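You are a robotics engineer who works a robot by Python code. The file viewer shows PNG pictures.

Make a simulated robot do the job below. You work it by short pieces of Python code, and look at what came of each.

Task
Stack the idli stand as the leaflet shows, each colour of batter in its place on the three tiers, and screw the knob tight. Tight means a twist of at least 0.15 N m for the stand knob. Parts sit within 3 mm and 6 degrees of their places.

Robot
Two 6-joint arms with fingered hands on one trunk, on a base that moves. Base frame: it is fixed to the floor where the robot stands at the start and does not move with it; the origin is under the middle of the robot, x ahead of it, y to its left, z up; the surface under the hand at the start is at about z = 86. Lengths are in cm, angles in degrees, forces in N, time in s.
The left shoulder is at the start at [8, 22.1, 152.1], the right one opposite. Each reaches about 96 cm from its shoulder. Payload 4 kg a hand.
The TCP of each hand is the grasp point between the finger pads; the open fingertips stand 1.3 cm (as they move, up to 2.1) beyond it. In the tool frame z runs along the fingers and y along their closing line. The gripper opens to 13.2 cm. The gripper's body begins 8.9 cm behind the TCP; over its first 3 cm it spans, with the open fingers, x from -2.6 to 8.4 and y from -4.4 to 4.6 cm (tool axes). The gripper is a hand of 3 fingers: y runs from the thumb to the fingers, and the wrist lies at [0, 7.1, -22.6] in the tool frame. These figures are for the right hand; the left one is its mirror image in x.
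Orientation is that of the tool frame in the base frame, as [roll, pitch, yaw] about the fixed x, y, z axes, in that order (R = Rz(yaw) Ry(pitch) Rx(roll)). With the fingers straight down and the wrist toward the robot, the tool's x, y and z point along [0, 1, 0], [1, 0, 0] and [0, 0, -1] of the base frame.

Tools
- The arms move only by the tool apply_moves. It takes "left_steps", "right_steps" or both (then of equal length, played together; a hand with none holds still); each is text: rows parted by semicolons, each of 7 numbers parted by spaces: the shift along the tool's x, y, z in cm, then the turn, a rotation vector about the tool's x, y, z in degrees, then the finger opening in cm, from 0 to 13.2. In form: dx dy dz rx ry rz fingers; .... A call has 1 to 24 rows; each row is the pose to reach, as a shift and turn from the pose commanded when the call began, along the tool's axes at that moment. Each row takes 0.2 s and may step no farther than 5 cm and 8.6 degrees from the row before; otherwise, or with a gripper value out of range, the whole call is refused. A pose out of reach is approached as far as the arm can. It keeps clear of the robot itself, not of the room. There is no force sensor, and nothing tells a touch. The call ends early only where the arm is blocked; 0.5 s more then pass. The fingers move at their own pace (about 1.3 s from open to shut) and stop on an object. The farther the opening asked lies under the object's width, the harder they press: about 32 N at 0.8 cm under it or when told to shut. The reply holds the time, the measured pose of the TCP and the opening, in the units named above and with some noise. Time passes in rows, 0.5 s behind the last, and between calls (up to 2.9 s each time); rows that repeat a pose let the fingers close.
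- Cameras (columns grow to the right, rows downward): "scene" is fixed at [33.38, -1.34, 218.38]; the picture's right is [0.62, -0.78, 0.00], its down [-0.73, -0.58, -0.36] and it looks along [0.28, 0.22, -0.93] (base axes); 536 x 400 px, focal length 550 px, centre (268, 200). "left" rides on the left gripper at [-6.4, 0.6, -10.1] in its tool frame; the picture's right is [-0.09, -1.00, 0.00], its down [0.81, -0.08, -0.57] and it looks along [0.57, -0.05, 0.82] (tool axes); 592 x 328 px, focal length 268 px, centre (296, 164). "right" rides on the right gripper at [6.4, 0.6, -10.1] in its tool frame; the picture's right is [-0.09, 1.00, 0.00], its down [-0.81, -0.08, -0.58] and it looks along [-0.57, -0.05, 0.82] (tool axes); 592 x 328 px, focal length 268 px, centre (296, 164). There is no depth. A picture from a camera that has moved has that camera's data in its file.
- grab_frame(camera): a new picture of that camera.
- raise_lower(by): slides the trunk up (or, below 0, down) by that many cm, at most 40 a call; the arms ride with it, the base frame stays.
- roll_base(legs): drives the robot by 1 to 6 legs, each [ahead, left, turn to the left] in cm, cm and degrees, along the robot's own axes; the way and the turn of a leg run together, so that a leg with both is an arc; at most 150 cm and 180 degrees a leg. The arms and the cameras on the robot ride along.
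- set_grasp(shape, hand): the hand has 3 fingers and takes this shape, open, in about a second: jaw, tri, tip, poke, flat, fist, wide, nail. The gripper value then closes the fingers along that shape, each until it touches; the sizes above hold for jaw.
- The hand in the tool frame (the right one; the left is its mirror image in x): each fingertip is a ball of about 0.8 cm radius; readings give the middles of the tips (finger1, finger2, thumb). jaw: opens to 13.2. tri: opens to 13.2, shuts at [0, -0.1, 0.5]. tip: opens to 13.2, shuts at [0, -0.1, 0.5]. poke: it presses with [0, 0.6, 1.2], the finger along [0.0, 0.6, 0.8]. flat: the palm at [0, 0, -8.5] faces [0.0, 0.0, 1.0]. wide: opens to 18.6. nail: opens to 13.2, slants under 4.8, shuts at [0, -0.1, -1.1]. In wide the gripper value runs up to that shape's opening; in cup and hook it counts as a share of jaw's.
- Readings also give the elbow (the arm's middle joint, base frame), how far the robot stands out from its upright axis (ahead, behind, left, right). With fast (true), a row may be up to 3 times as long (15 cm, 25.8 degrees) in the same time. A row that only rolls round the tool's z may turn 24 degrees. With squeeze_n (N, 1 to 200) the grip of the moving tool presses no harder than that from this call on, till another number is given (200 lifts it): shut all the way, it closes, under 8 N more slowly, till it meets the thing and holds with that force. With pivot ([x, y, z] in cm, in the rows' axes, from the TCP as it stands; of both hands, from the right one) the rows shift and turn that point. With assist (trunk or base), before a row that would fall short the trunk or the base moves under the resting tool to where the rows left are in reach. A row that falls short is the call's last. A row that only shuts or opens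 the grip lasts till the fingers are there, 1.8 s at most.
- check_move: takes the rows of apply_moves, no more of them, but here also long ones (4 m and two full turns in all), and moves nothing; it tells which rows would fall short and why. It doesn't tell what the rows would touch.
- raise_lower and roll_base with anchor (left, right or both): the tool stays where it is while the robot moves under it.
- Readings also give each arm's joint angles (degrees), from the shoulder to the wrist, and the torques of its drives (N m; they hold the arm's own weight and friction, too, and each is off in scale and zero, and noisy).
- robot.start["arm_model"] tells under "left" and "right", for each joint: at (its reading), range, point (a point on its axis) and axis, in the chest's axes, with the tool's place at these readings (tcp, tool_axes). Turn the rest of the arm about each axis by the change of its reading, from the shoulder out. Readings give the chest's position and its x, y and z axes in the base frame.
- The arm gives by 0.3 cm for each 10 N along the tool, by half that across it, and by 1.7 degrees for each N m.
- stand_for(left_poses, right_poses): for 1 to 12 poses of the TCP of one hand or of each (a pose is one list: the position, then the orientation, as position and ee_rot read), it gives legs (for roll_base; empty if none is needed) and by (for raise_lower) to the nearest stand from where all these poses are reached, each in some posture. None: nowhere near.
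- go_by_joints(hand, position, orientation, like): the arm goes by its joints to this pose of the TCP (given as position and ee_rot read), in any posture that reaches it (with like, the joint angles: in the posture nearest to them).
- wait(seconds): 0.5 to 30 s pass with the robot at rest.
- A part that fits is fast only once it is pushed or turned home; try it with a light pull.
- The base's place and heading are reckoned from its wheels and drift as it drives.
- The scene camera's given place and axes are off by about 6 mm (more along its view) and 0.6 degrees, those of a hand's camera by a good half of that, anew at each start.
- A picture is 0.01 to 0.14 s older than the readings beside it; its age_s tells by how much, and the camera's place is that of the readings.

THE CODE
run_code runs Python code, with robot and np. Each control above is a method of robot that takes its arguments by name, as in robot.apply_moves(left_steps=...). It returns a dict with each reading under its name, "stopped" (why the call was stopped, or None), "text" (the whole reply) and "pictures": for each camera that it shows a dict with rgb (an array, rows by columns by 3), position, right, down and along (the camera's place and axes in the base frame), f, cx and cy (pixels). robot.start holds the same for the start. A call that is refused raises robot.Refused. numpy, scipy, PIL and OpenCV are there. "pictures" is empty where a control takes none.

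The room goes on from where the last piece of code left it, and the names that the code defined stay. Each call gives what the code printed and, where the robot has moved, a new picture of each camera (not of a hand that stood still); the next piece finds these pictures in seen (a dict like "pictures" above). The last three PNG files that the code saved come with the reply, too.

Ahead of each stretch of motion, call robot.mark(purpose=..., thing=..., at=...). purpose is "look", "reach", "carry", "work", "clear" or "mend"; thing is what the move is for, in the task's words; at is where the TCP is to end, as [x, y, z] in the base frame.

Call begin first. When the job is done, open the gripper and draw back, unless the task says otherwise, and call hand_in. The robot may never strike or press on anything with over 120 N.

Request:
begin()

```text
The code runs in /workdir/runs/start0.
t: 0.0
left_position: [72.92, 22.09, 99.05]
left_ee_rot: [151.4, 0.0, 90.0]
left_grip_width: 13.19
left_shape: jaw
left_fingertips: [[-1.11, 7.4, 0.5], [1.11, 7.42, 0.49], [-0.03, -7.47, 0.44]]
left_joint angles: [0.0, 36.7, 0.0, 56.7, 0.0, -104.5, 0.0]
left_joint torques: [0.42, 21.78, -0.11, 9.26, -0.05, -0.06, -0.01]
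left_elbow: [33.34, 22.12, 124.44]
right_position: [62.81, -1.94, 98.62]
right_ee_rot: [-179.8, 0.0, 90.0]
right_grip_width: 13.16
right_shape: jaw
right_fingertips: [[1.2, 7.45, 0.53], [-1.15, 7.4, 0.52], [0.05, -7.52, 0.37]]
right_joint angles: [-18.1, 52.3, 0.0, 25.7, 12.8, -115.9, 19.7]
right_joint torques: [1.09, 19.17, -0.71, 3.19, 0.05, -0.57, 0.29]
right_elbow: [38.51, -12.2, 132.04]
trunk travel left (down, up): [-77.4, 6.6]
robot x, y, heading: [-0.01, -0.23, 0.1]
stands out: [80.7, 29.0, 29.3, 31.0]
chest position: [0.59, -0.0, 152.13]
chest axes: [[1.0, 0.0, -0.0038], [0.0, 1.0, -0.0006], [0.0038, 0.0006, 1.0]]
at 0 s; pictures: scene, right, left
```

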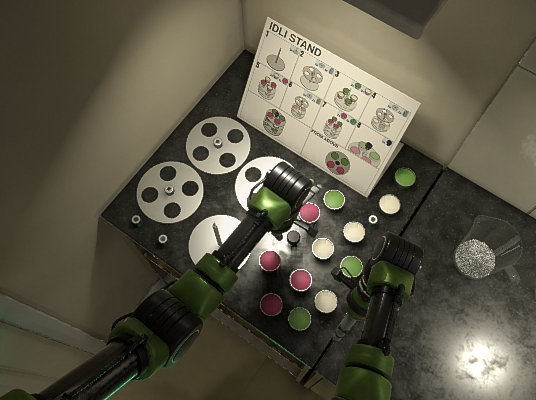

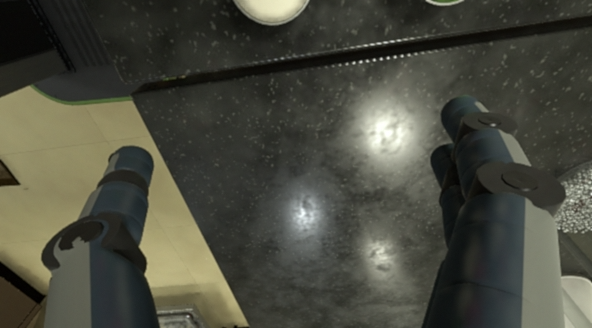

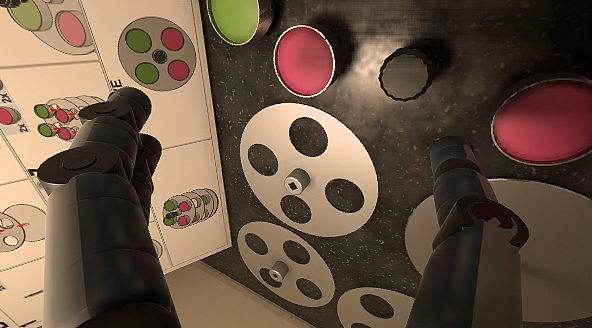

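```python
from PIL import Image
import cv2, os
print(robot.start.keys())
print({k:(v if k!='pictures' else None) for k,v in robot.start.items()})
P=robot.start['pictures']
for k,p in P.items():
    print(k,{a:b for a,b in p.items() if a!='rgb'}, p['rgb'].shape)
im=Image.fromarray(P['scene']['rgb'])
im.resize((536*3,400*3),Image.LANCZOS).save('scene3.png')
im.crop((230,5,430,205)).resize((1400,1400),Image.LANCZOS).save('leaf.png')
Image.fromarray(P['left']['rgb']).resize((592*3,328*3),Image.LANCZOS).save('left3.png')
```

```text
dict_keys(['stopped', 'text', 't', 'left_position', 'left_ee_rot', 'left_grip_width', 'left_shape', 'left_fingertips', 'left_joint angles', 'left_joint torques', 'left_elbow', 'right_position', 'right_ee_rot', 'right_grip_width', 'right_shape', 'right_fingertips', 'right_joint angles', 'right_joint torques', 'right_elbow', 'trunk travel left (down, up)', 'robot x, y, heading', 'stands out', 'chest position', 'chest axes', 'pictures', 'arm_model'])
{'stopped': None, 'text': 't: 0.0\nleft_position: [72.92, 22.09, 99.05]\nleft_ee_rot: [151.4, 0.0, 90.0]\nleft_grip_width: 13.19\nleft_shape: jaw\nleft_fingertips: [[-1.11, 7.4, 0.5], [1.11, 7.42, 0.49], [-0.03, -7.47, 0.44]]\nleft_joint angles: [0.0, 36.7, 0.0, 56.7, 0.0, -104.5, 0.0]\nleft_joint torques: [0.42, 21.78, -0.11, 9.26, -0.05, -0.06, -0.01]\nleft_elbow: [33.34, 22.12, 124.44]\nright_position: [62.81, -1.94, 98.62]\nright_ee_rot: [-179.8, 0.0, 90.0]\nright_grip_width: 13.16\nright_shape: jaw\nright_fingertips: [[1.2, 7.45, 0.53], [-1.15, 7.4, 0.52], [0.05, -7.52, 0.37]]\nright_joint angles: [-18.1, 52.3, 0.0, 25.7, 12.8, -115.9, 19.7]\nright_joint torques: [1.09, 19.17, -0.71, 3.19, 0.05, -0.57, 0.29]\nright_elbow: [38.51, -12.2, 132.04]\ntrunk travel left (down, up): [-77.4, 6.6]\nrobot x,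 y, heading: [-0.01, -0.23, 0.1]\nstands out: [80.7, 29.0, 29.3, 31.0]\nchest position: [0.59, -0.0, 152.13]\nchest axes: [[1.0, 0.0, -0.0038], [0.0, 1.0, -0.0006], [0.0038, 0.0006, 1.0]]', 't': 0.0, 'left_position': [72.92, 22.09, 99.05], 'left_ee_rot': [151.4, 0.0, 90.0], 'left_grip_width': 13.19, 'left_shape': 'jaw', 'left_fingertips': [[-1.11, 7.4, 0.5], [1.11, 7.42, 0.49], [-0.03, -7.47, 0.44]], 'left_joint angles': [0.0, 36.7, 0.0, 56.7, 0.0, -104.5, 0.0], 'left_joint torques': [0.42, 21.78, -0.11, 9.26, -0.05, -0.06, -0.01], 'left_elbow': [33.34, 22.12, 124.44], 'right_position': [62.81, -1.94, 98.62], 'right_ee_rot': [-179.8, 0.0, 90.0], 'right_grip_width': 13.16, 'right_shape': 'jaw', 'right_fingertips': [[1.2, 7.45, 0.53], [-1.15, 7.4, 0.52], [0.05, -7.52, 0.37]], 'right_joint angles': [-18.1, 52.3, 0.0, 25.7, 12.8, -115.9, 19.7], 'right_joint torques': [1.09, 19.17, -0.71, 3.19, 0.05, -0.57, 0.29], 'right_elbow': [38.51, -12.2, 132.04], 'trunk travel left (down, up)': [-77.4, 6.6], 'robot x, y, heading': [-0.01, -0.23, 0.1], 'stands out': [80.7, 29.0, 29.3, 31.0], 'chest position': [0.59, -0.0, 152.13], 'chest axes': [[1.0, 0.0, -0.0038], [0.0, 1.0, -0.0006], [0.0038, 0.0006, 1.0]], 'pictures': None, 'arm_model': {'left': {'at': [0.0, 36.65, 0.0, 56.68, 0.0, -104.54, -0.02], 'range': [[-107.0, 107.0], [-66.0, 124.0], [0.0, 0.0], [2.0, 147.0], [-164.0, 164.0], [-115.0, 115.0], [-172.0, 172.0]], 'point': [[7.39, 21.98, 10.42], [7.43, 21.99, 0.06], [14.18, 22.0, -8.94], [32.96, 22.01, -27.67], [44.12, 22.01, -30.78], [67.33, 22.01, -29.34], [66.0, 22.01, -36.21]], 'axis': [[-0.0038, -0.0006, 1.0], [0.0, -1.0, -0.0006], [0.0, 0.0, 0.0], [0.0, -1.0, -0.0006], [-0.9981, 0.0, -0.0619], [0.0, -1.0, -0.0007], [0.1906, -0.0006, 0.9817]], 'slides': [False, False, False,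 False, False, False, False], 'tcp': [72.09, 22.02, -52.5], 'tool_axes': [[0.0002, 1.0, 0.0006], [0.8745, -0.0005, 0.485], [0.485, 0.0004, -0.8745]]}, 'right': {'at': [-18.08, 52.32, 0.0, 25.72, 12.76, -115.92, 19.72], 'range': [[-107.0, 107.0], [-66.0, 124.0], [0.0, 0.0], [2.0, 147.0], [-164.0, 164.0], [-115.0, 115.0], [-172.0, 172.0]], 'point': [[7.39, -22.18, 10.39], [7.43, -22.17, 0.03], [15.92, -19.41, -6.81], [37.92, -12.23, -19.77], [47.37, -9.15, -25.71], [69.02, -2.09, -30.45], [64.55, -2.09, -35.84]], 'axis': [[0.0038, 0.0006, -1.0], [0.3103, -0.9506, 0.0006], [0.0, 0.0, 0.0], [0.3103, -0.9506, 0.0006], [0.9308, 0.3037, -0.2036], [0.26, -0.9412, -0.2157], [-0.6381, 0.0002, -0.77]], 'slides': [False, False, False, False, False, False, False], 'tcp': [62.08, -2.08, -53.05], 'tool_axes': [[-0.0002, 1.0, 0.0004], [1.0, 0.0002, 0.0061], [0.0061, 0.0004, -1.0]]}}}
scene {'position': array([ 33.38,  -1.34, 218.38]), 'right': array([ 0.6214, -0.7835,  0.    ]), 'down': array([-0.7308, -0.5795, -0.3608]), 'along': array([ 0.2827,  0.2242, -0.9327]), 'f': 549.5, 'cx': 268.0, 'cy': 200.0, 'age_s': 0.051} (400, 536, 3)
right {'position': array([ 63.44,   4.39, 108.75]), 'right': array([ 9.957e-01, -9.290e-02, -7.000e-04]), 'down': array([-0.0756, -0.8136,  0.5765]), 'along': array([-0.0541, -0.574 , -0.8171]), 'f': 268.1, 'cx': 296.0, 'cy': 164.0, 'age_s': 0.023} (328, 592, 3)
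left {'position': array([ 68.44,  15.66, 108.25]), 'right': array([-0.8748, -0.0918, -0.4758]), 'down': array([-0.3407,  0.8146,  0.4694]), 'along': array([ 0.3445,  0.5727, -0.7438]), 'f': 268.1, 'cx': 296.0, 'cy': 164.0, 'age_s': 0.05} (328, 592, 3)
at 0 s; pictures: scene3.png, leaf.png, left3.png
```

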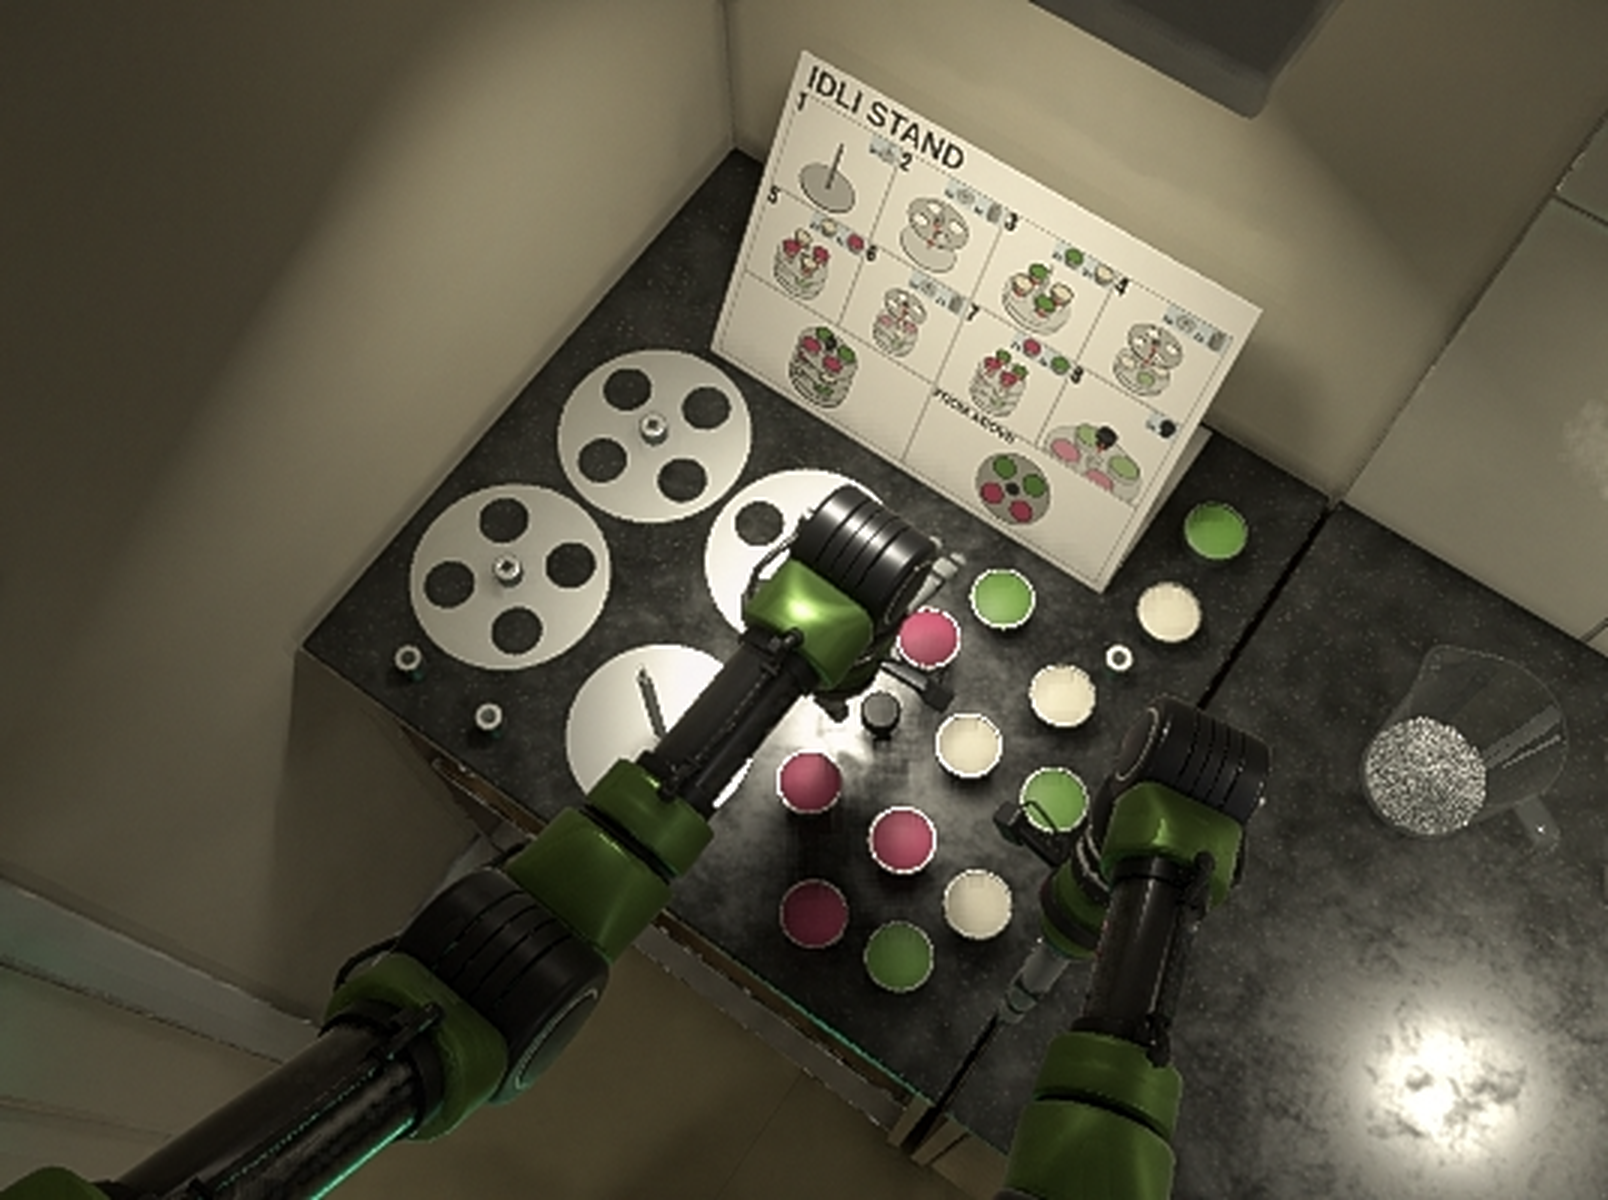

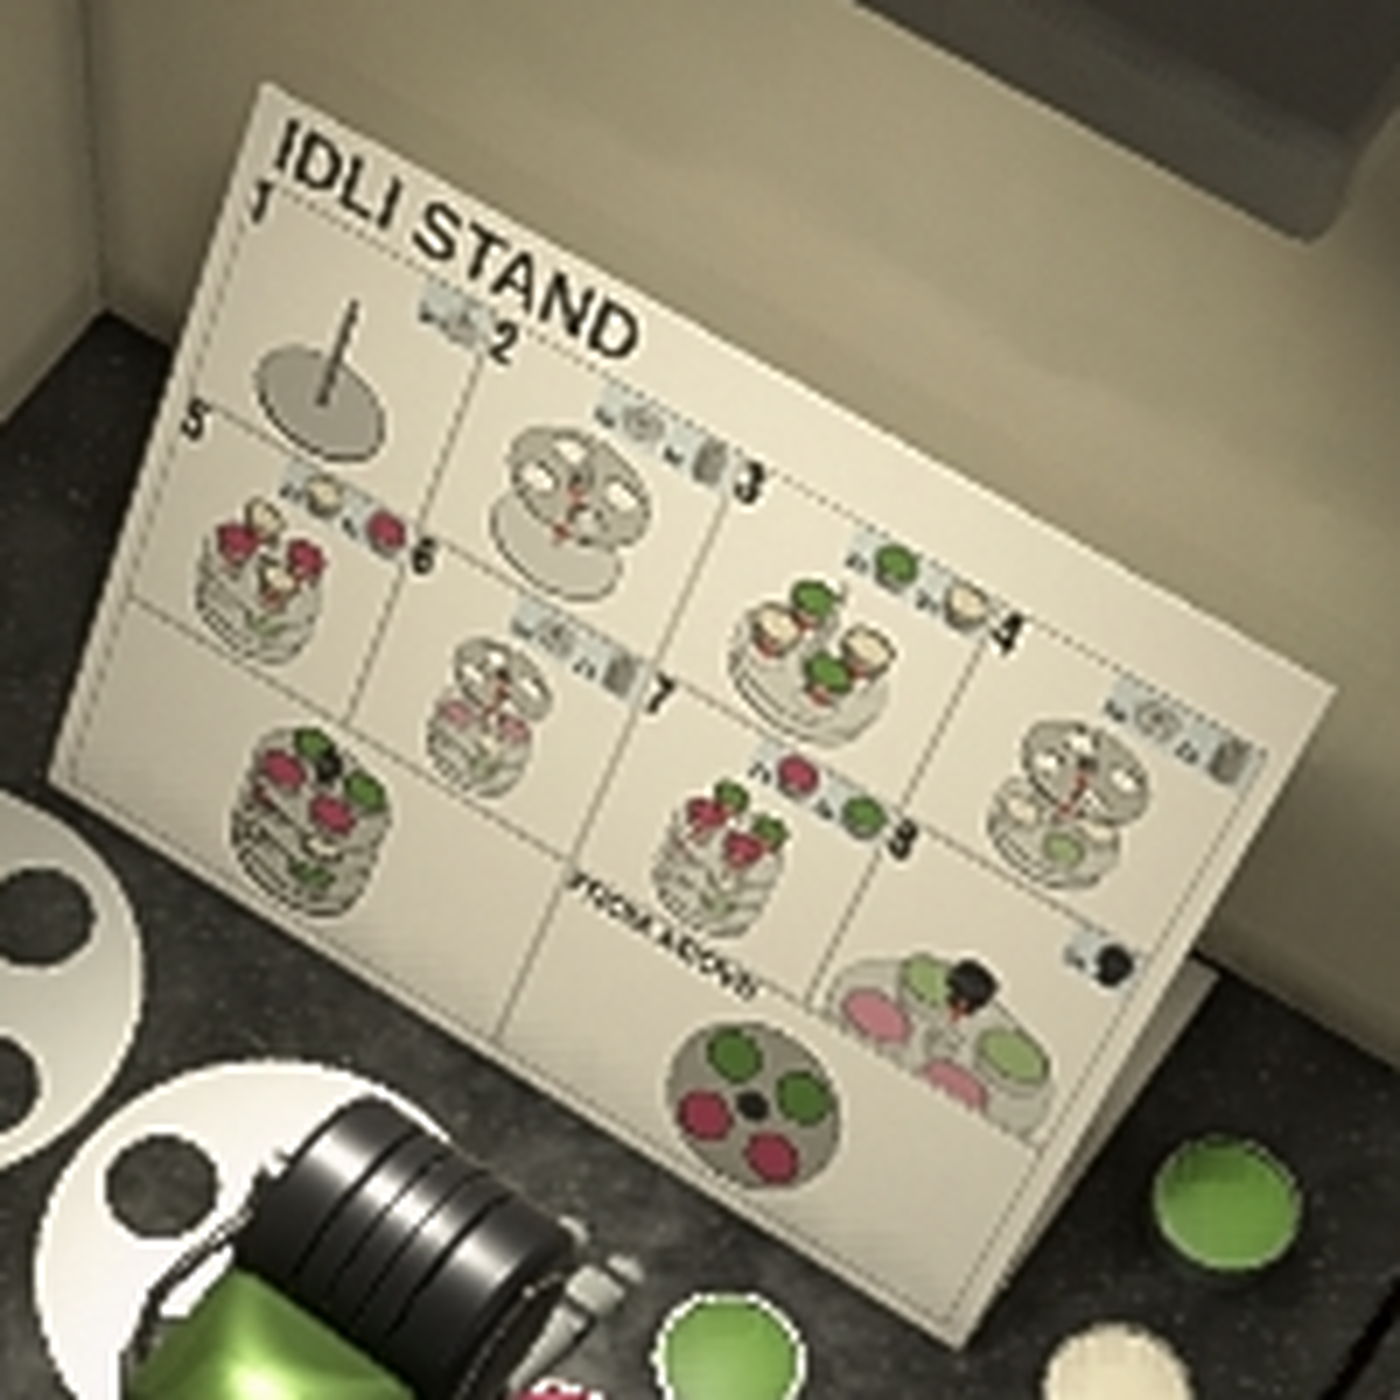

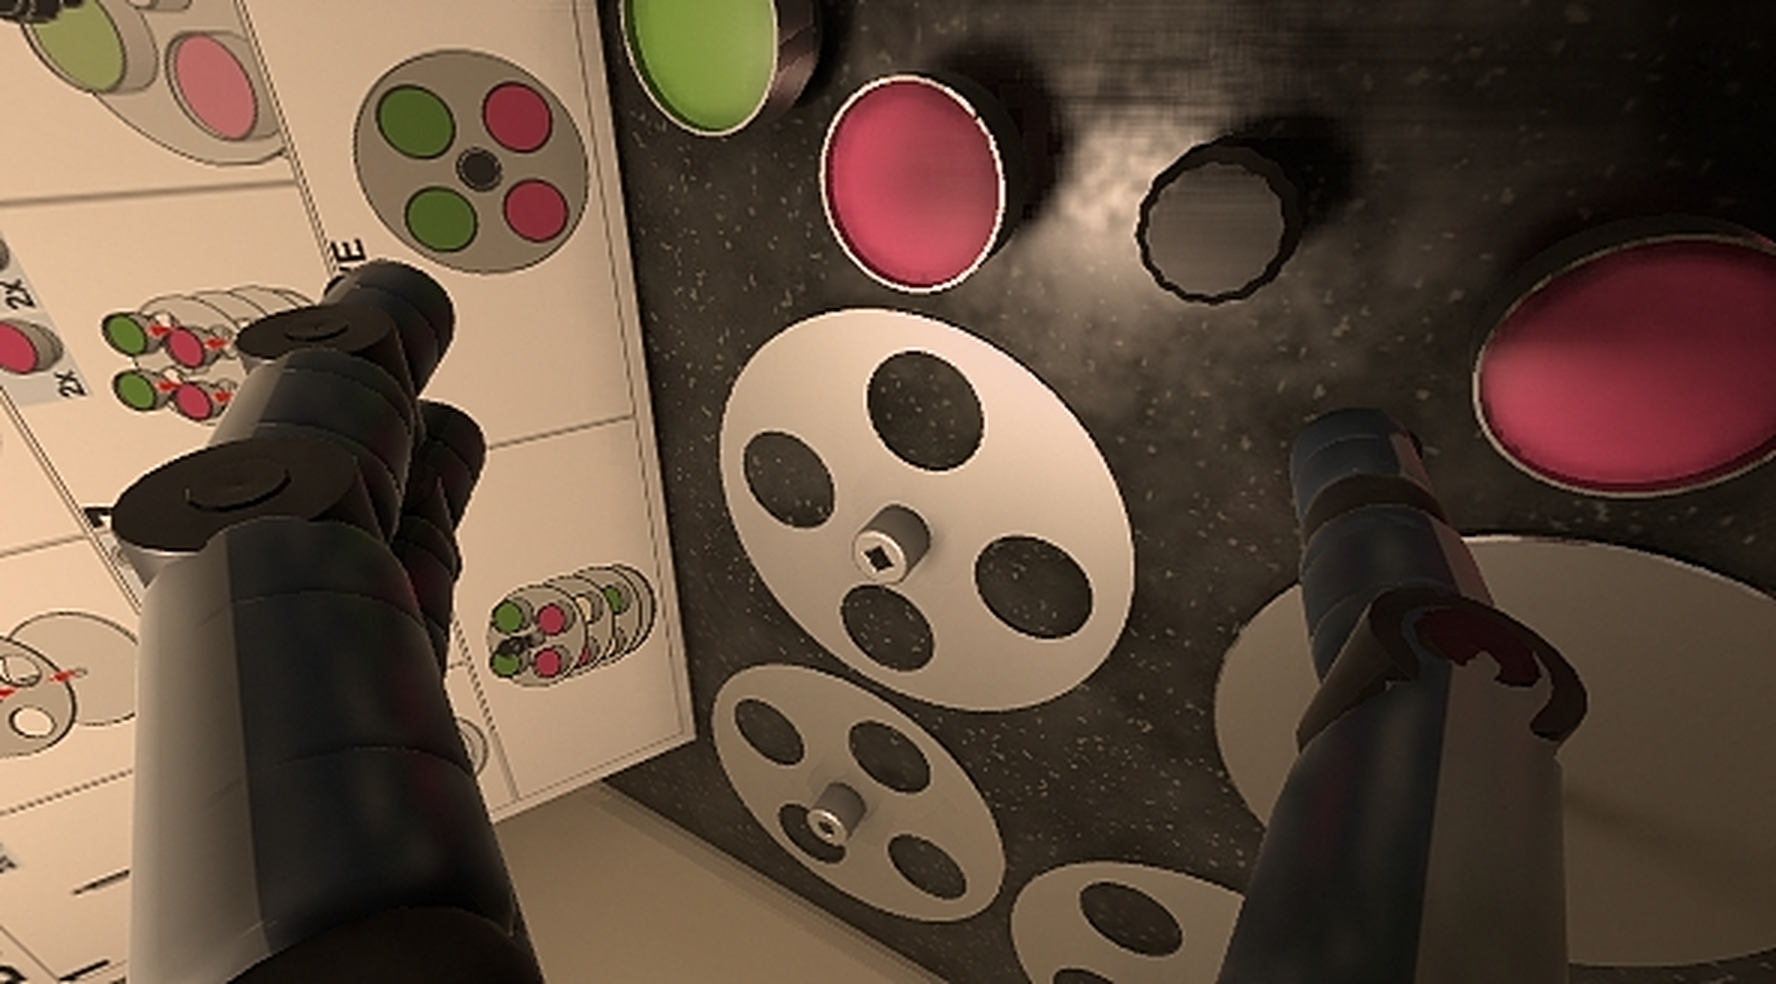

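```python
from scipy.spatial.transform import Rotation as Rot
def ray(p,u,v):
    d=np.array(p['along'])+np.array(p['right'])*(u-p['cx'])/p['f']+np.array(p['down'])*(v-p['cy'])/p['f']
    return d/np.linalg.norm(d)
def onz(p,u,v,z):
    d=ray(p,u,v); o=np.array(p['position']); return o+d*(z-o[2])/d[2]
def proj(p,X):
    X=np.asarray(X,float)-np.array(p['position'])
    z=X@np.array(p['along'])
    return np.stack([p['cx']+p['f']*(X@np.array(p['right']))/z, p['cy']+p['f']*(X@np.array(p['down']))/z],-1)
def avg(cam,n=8):
    fs=[robot.grab_frame(camera=cam) for i in range(n)]
    ps=[f['pictures'][cam] for f in fs]
    p=dict(ps[-1]); p['rgb']=np.mean([q['rgb'].astype(np.float32) for q in ps],0)
    for k in ['position','right','down','along']: p[k]=np.mean([q[k] for q in ps],0)
    return p
S0=avg('scene',12)
L0=avg('left',6)
R0=avg('right',4)
r=robot.grab_frame(camera='scene'); print(r['text'])
src=np.float32([[230+265/7,5+82/7],[230+1338/7,5+690/7],[230+960/7,5+1350/7],[230+48/7,5+778/7]])-0.5
dst=np.float32([[0,0],[1600,0],[1600,1200],[0,1200]])
H=cv2.getPerspectiveTransform(src,dst)
w=cv2.warpPerspective(S0['rgb'],H,(1600,1200),flags=cv2.INTER_LANCZOS4)
Image.fromarray(np.clip(w,0,255).astype(np.uint8)).save('leafrect.png')
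def ortho(p,z,x0,x1,y0,y1,s=16,gam=1.0,grid=5):
    # x up, y left
    xs=x1-(np.arange(int((x1-x0)*s))+.5)/s; ys=y1-(np.arange(int((y1-y0)*s))+.5)/s
    Y,X=np.meshgrid(ys,xs)
    uv=proj(p,np.stack([X,Y,np.full_like(X,z)],-1)).astype(np.float32)
    w=cv2.remap(p['rgb'].astype(np.float32),uv[...,0]-.5,uv[...,1]-.5,cv2.INTER_CUBIC)
    w=(255*(np.clip(w,0,255)/255)**gam).astype(np.uint8).copy()
    if grid:
        for x in np.arange(np.ceil(x0/grid)*grid,x1,grid):
            r_=int((x1-x)*s); cv2.line(w,(0,r_),(12,r_),(0,255,255),1); cv2.putText(w,'%g'%x,(14,r_+4),0,.45,(0,255,255),1)
            for y in np.arange(np.ceil(y0/grid)*grid,y1,grid):
                c=int((y1-y)*s); cv2.drawMarker(w,(c,r_),(0,255,255),0,5,1)
        for y in np.arange(np.ceil(y0/grid)*grid,y1,grid):
            c=int((y1-y)*s); cv2.line(w,(c,0),(c,12),(0,255,255),1); cv2.putText(w,'%g'%y,(c-8,26),0,.45,(0,255,255),1)
    return w
Image.fromarray(ortho(S0,86,35,115,-20,80,15,0.8)).save('ortho.png')
```

```text
taken
at 0 s; pictures: leafrect.png, ortho.png
```

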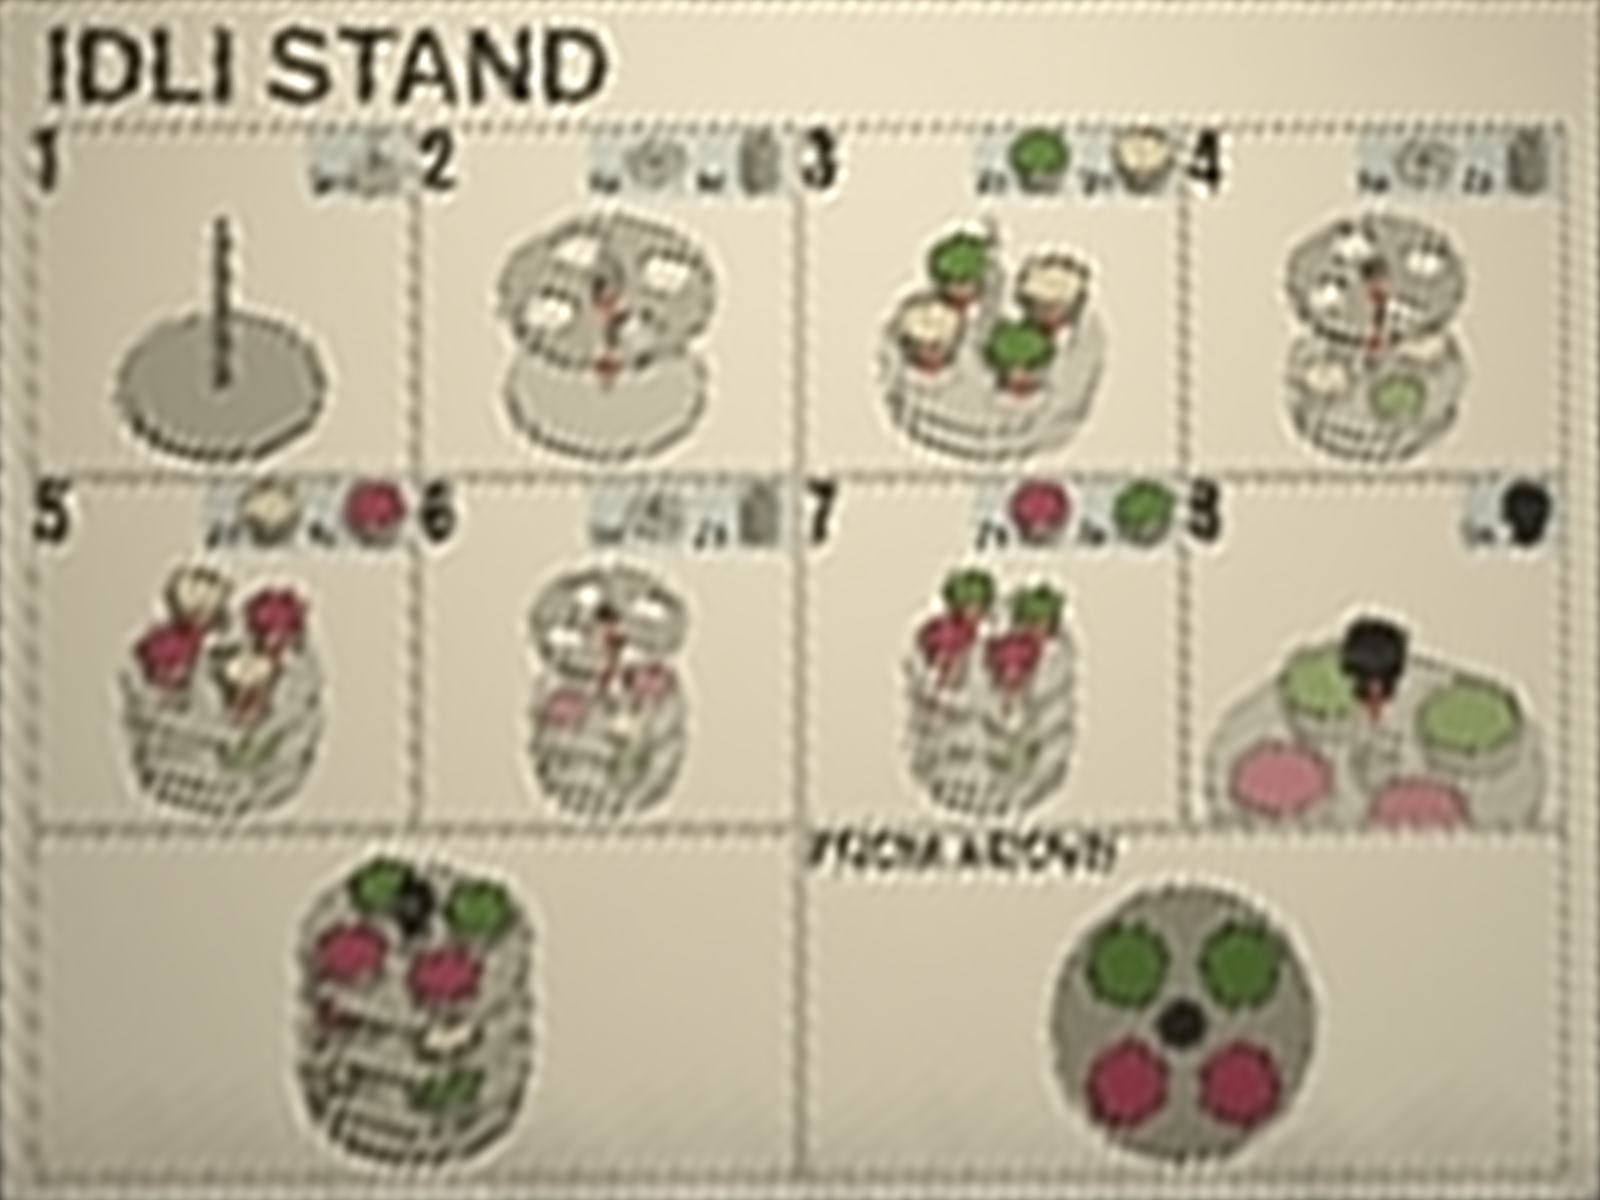

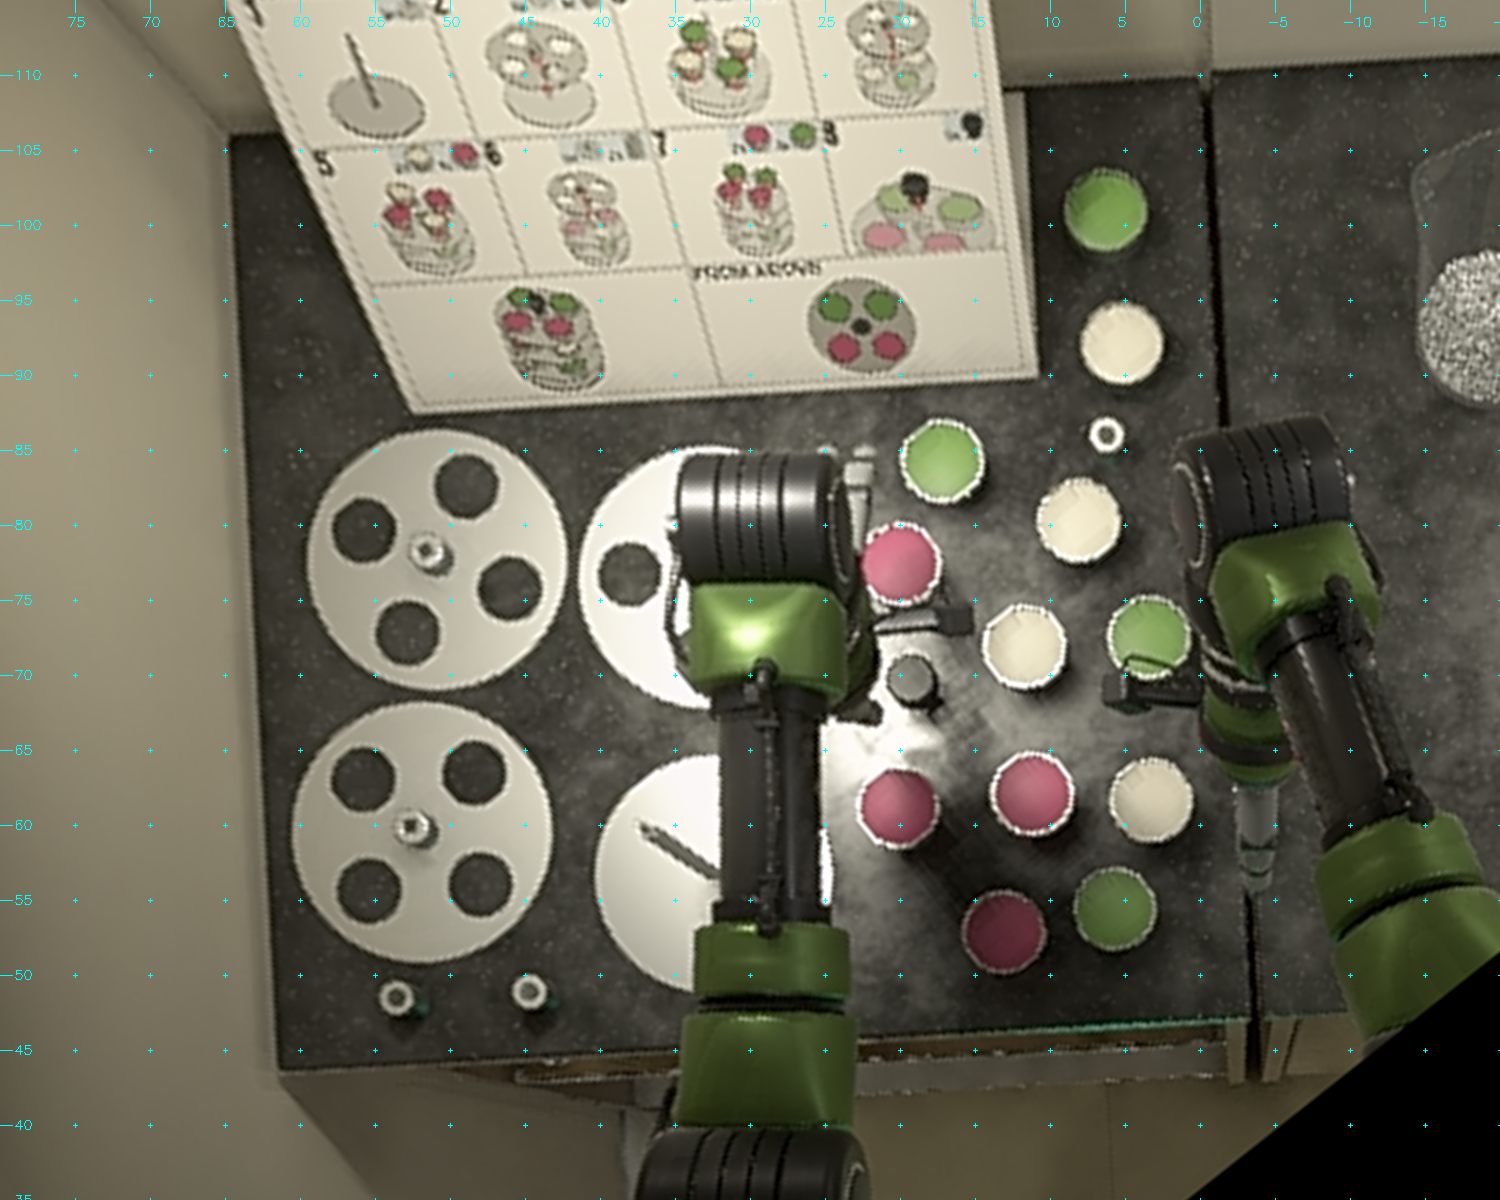

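```python
from scipy.optimize import least_squares
AM=robot.start['arm_model']
state=dict(robot.start)
def Rm(e): return Rot.from_euler('xyz',e,degrees=True).as_matrix()
def eul(R): return Rot.from_matrix(R).as_euler('xyz',degrees=True)
def rodr(a,t):
    K=np.array([[0,-a[2],a[1]],[a[2],0,-a[0]],[-a[1],a[0],0]]); return np.eye(3)+np.sin(t)*K+(1-np.cos(t))*K@K
IDX=[0,1,3,4,5,6]
def fk_chest(h,q,pts=False):
    m=AM[h]; R=np.eye(3); t=np.zeros(3); P=[]
    for i in IDX:
        a=np.array(m['axis'][i]); a=a/np.linalg.norm(a); p=np.array(m['point'][i])
        P.append(R@p+t)
        Ri=rodr(a,np.radians(q[i]-m['at'][i]))
        t=t+R@(p-Ri@p); R=R@Ri
    T=np.array(m['tool_axes']).T
    if pts: return R@np.array(m['tcp'])+t,R@T,np.array(P)
    return R@np.array(m['tcp'])+t,R@T
def chest(st=None):
    st=st or state
    return np.array(st['chest position']),np.array(st['chest axes']).T
def fk(h,q,ch=None,pts=False):
    c,C=ch or chest(); o=fk_chest(h,q,True)
    if pts: return c+C@o[0],C@o[1],c+o[2]@C.T
    return c+C@o[0],C@o[1]
def ik(h,p,R,q0,ch=None):
    q0=np.array(q0,float)
    def f(x):
        q=np.zeros(7); q[IDX]=x
        pp,RR=fk(h,q,ch)
        return np.r_[pp-p,20*Rot.from_matrix(RR@R.T).as_rotvec()]
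    s=least_squares(f,q0[IDX],method='lm',xtol=1e-6,ftol=1e-8)
    q=np.zeros(7); q[IDX]=s.x
    return q,np.linalg.norm(s.fun)
def margin(h,q):
    rg=np.array(AM[h]['range'])[IDX]; x=q[IDX]
    return np.min(np.minimum(x-rg[:,0],rg[:,1]-x))
def Rdown(psi):
    # psi: heading of tool y in base frame (0 = ahead)
    return Rm([180,0,90+psi])
for h in ['left','right']:
    print(h,fk(h,state[h+'_joint angles'])[0],state[h+'_position'])
np.set_printoptions(precision=2,suppress=True,linewidth=160)
def sweep(h,p,ch=None,step=20):
    out={}
    for sg in (1,-1):
        q=np.array(state[h+'_joint angles'])
        for psi in np.arange(0,281,10)*sg:
            q,e=ik(h,np.array(p,float),Rdown(psi),q,ch)
            out[psi]=(q.copy(),e)
    for psi in sorted(out):
        if psi%step==0:
            q,e=out[psi]; print(psi,np.round(q[IDX]),'err %.2f margin %.0f'%(e,margin(h,q)))
for h,p in [('left',[57,32.5,104]),('right',[57,32.5,100])]:
    print(h,p); sweep(h,p)
```

```text
left [72.55143773 21.99167028 99.41604067] [72.92, 22.09, 99.05]
right [62.43526008 -2.08080831 98.81521911] [62.81, -1.94, 98.62]
left [57, 32.5, 104]
-280 [  19.   25.   82.   41. -122. -281.] err 0.00 margin -109
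-260 [  20.   22.   88.   43. -111. -265.] err 0.00 margin -93
-240 [  20.   18.   93.   40. -100. -249.] err 0.00 margin -77
-220 [  19.   15.   98.   33.  -90. -232.] err 0.00 margin -60
-200 [  17.   12.  102.   23.  -81. -214.] err 0.00 margin -42
-180 [  14.   10.  104.    9.  -75. -193.] err 0.00 margin -21
-160 [  11.   10.  104.   -6.  -75. -171.] err 0.00 margin 1
-140 [   8.   11.  102.  -20.  -79. -150.] err 0.00 margin 22
-120 [   6.   14.   99.  -32.  -88. -131.] err 0.00 margin 27
-100 [   4.   17.   95.  -39.  -98. -115.] err 0.00 margin 17
-80 [   4.   21.   89.  -43. -109.  -99.] err 0.00 margin 6
-60 [   5.   24.   84.  -42. -120.  -83.] err 0.00 margin -5
-40 [   6.   28.   78.  -37. -130.  -65.] err 0.00 margin -15
-20 [   8.   30.   74.  -27. -138.  -43.] err 0.00 margin -23
0 [  11.   32.   72.  -11. -143.  -17.] err 0.00 margin -28
20 [  13.   32.   72.    7. -143.   11.] err 0.00 margin -28
40 [  15.   31.   74.   24. -139.   38.] err 0.00 margin -24
60 [  18.   28.   77.   35. -132.   60.] err 0.00 margin -17
80 [  19.   25.   82.   41. -122.   79.] err 0.00 margin -7
100 [  20.   22.   88.   43. -111.   95.] err 0.00 margin 4
120 [  20.   18.   93.   40. -100.  111.] err 0.00 margin 15
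140 [ 19.  15.  98.  33. -90. 128.] err 0.00 margin 25
160 [ 17.  12. 102.  23. -81. 146.] err 0.00 margin 26
180 [ 14.  10. 104.   9. -75. 167.] err 0.00 margin 5
200 [ 11.  10. 104.  -6. -75. 189.] err 0.00 margin -17
220 [  8.  11. 102. -20. -79. 210.] err 0.00 margin -38
240 [  6.  14.  99. -32. -88. 229.] err 0.00 margin -57
260 [  4.  17.  95. -39. -98. 245.] err 0.00 margin -73
280 [   4.   21.   89.  -43. -109.  261.] err 0.00 margin -89
right [57, 32.5, 100]
-280 [-51.  63.  12. -19. -92. 333.] err 8.40 margin -161
-260 [-52.  62.  12. -29. -87. 317.] err 7.51 margin -145
-240 [-53.  62.  12. -36. -79. 302.] err 6.30 margin -130
-220 [-53.  61.  12. -41. -70. 287.] err 4.89 margin -115
-200 [-53.  61.  12. -43. -60. 272.] err 3.43 margin -100
-180 [-52.  60.  12. -41. -49. 254.] err 2.07 margin -82
-160 [-51.  60.  12. -31. -39. 230.] err 1.01 margin -58
-140 [-49.  60.  12. -11. -32. 196.] err 0.45 margin -24
-120 [-47.  60.  12.  15. -33. 157.] err 0.51 margin 10
-100 [-45.  60.  12.  34. -41. 125.] err 1.17 margin 10
-80 [-44.  60.  12.  42. -51. 103.] err 2.30 margin 10
-60 [-43.  61.  12.  43. -62.  85.] err 3.69 margin 10
-40 [-43.  61.  12.  41. -72.  70.] err 5.16 margin 10
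-20 [-44.  62.  12.  35. -81.  55.] err 6.54 margin 10
0 [-45.  62.  12.  27. -88.  40.] err 7.70 margin 10
20 [-46.  63.  12.  17. -93.  24.] err 8.52 margin 10
40 [-47.  63.  12.   5. -96.   7.] err 8.93 margin 10
60 [-49.  63.  12.  -7. -95. -10.] err 8.89 margin 10
80 [-51.  63.  12. -19. -92. -27.] err 8.40 margin 10
100 [-52.  62.  12. -29. -87. -43.] err 7.51 margin 10
120 [-53.  62.  12. -36. -79. -58.] err 6.30 margin 10
140 [-53.  61.  12. -41. -70. -73.] err 4.89 margin 10
160 [-53.  61.  12. -43. -60. -88.] err 3.43 margin 10
180 [ -52.   60.   12.  -41.  -49. -106.] err 2.07 margin 10
200 [ -51.   60.   12.  -31.  -39. -130.] err 1.01 margin 10
220 [ -49.   60.   12.  -11.  -32. -164.] err 0.45 margin 8
240 [ -47.   60.   12.   15.  -33. -203.] err 0.51 margin -31
260 [ -45.   60.   12.   34.  -41. -235.] err 1.17 margin -63
280 [ -44.   60.   12.   42.  -51. -257.] err 2.30 margin -85
at 0 s; pictures: none, as the robot has not moved
```

```python
def crop(p,x0,y0,x1,y1,s=8,gam=1.0,ticks=10):
    a=np.clip(p['rgb'].astype(np.float32),0,255)
    M=np.array([[s,0,-(x0-0.5)*s-0.5],[0,s,-(y0-0.5)*s-0.5]],np.float32)
    w=cv2.warpAffine(a,M,(int((x1-x0)*s),int((y1-y0)*s)),flags=cv2.INTER_CUBIC)
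    w=(255*(np.clip(w,0,255)/255)**gam).astype(np.uint8).copy()
    if ticks:
        for u in range(int(np.ceil(x0/ticks)*ticks),int(x1),ticks):
            c=int((u-x0)*s); cv2.line(w,(c,0),(c,8),(0,255,255),1); cv2.putText(w,str(u),(c-12,20),0,.4,(0,255,255),1)
        for v in range(int(np.ceil(y0/ticks)*ticks),int(y1),ticks):
            c=int((v-y0)*s); cv2.line(w,(0,c),(8,c),(0,255,255),1); cv2.putText(w,str(v),(10,c+4),0,.4,(0,255,255),1)
    return w
def save(w,n): Image.fromarray(w).save(n)
save(crop(L0,220,90,400,320,6,0.8),'a.png')
save(crop(S0,110,150,310,290,8,0.9),'b.png')
save(crop(L0,200,0,592,180,4,0.6),'c.png')
```

```text
at 0 s; pictures: a.png, b.png, c.png
```

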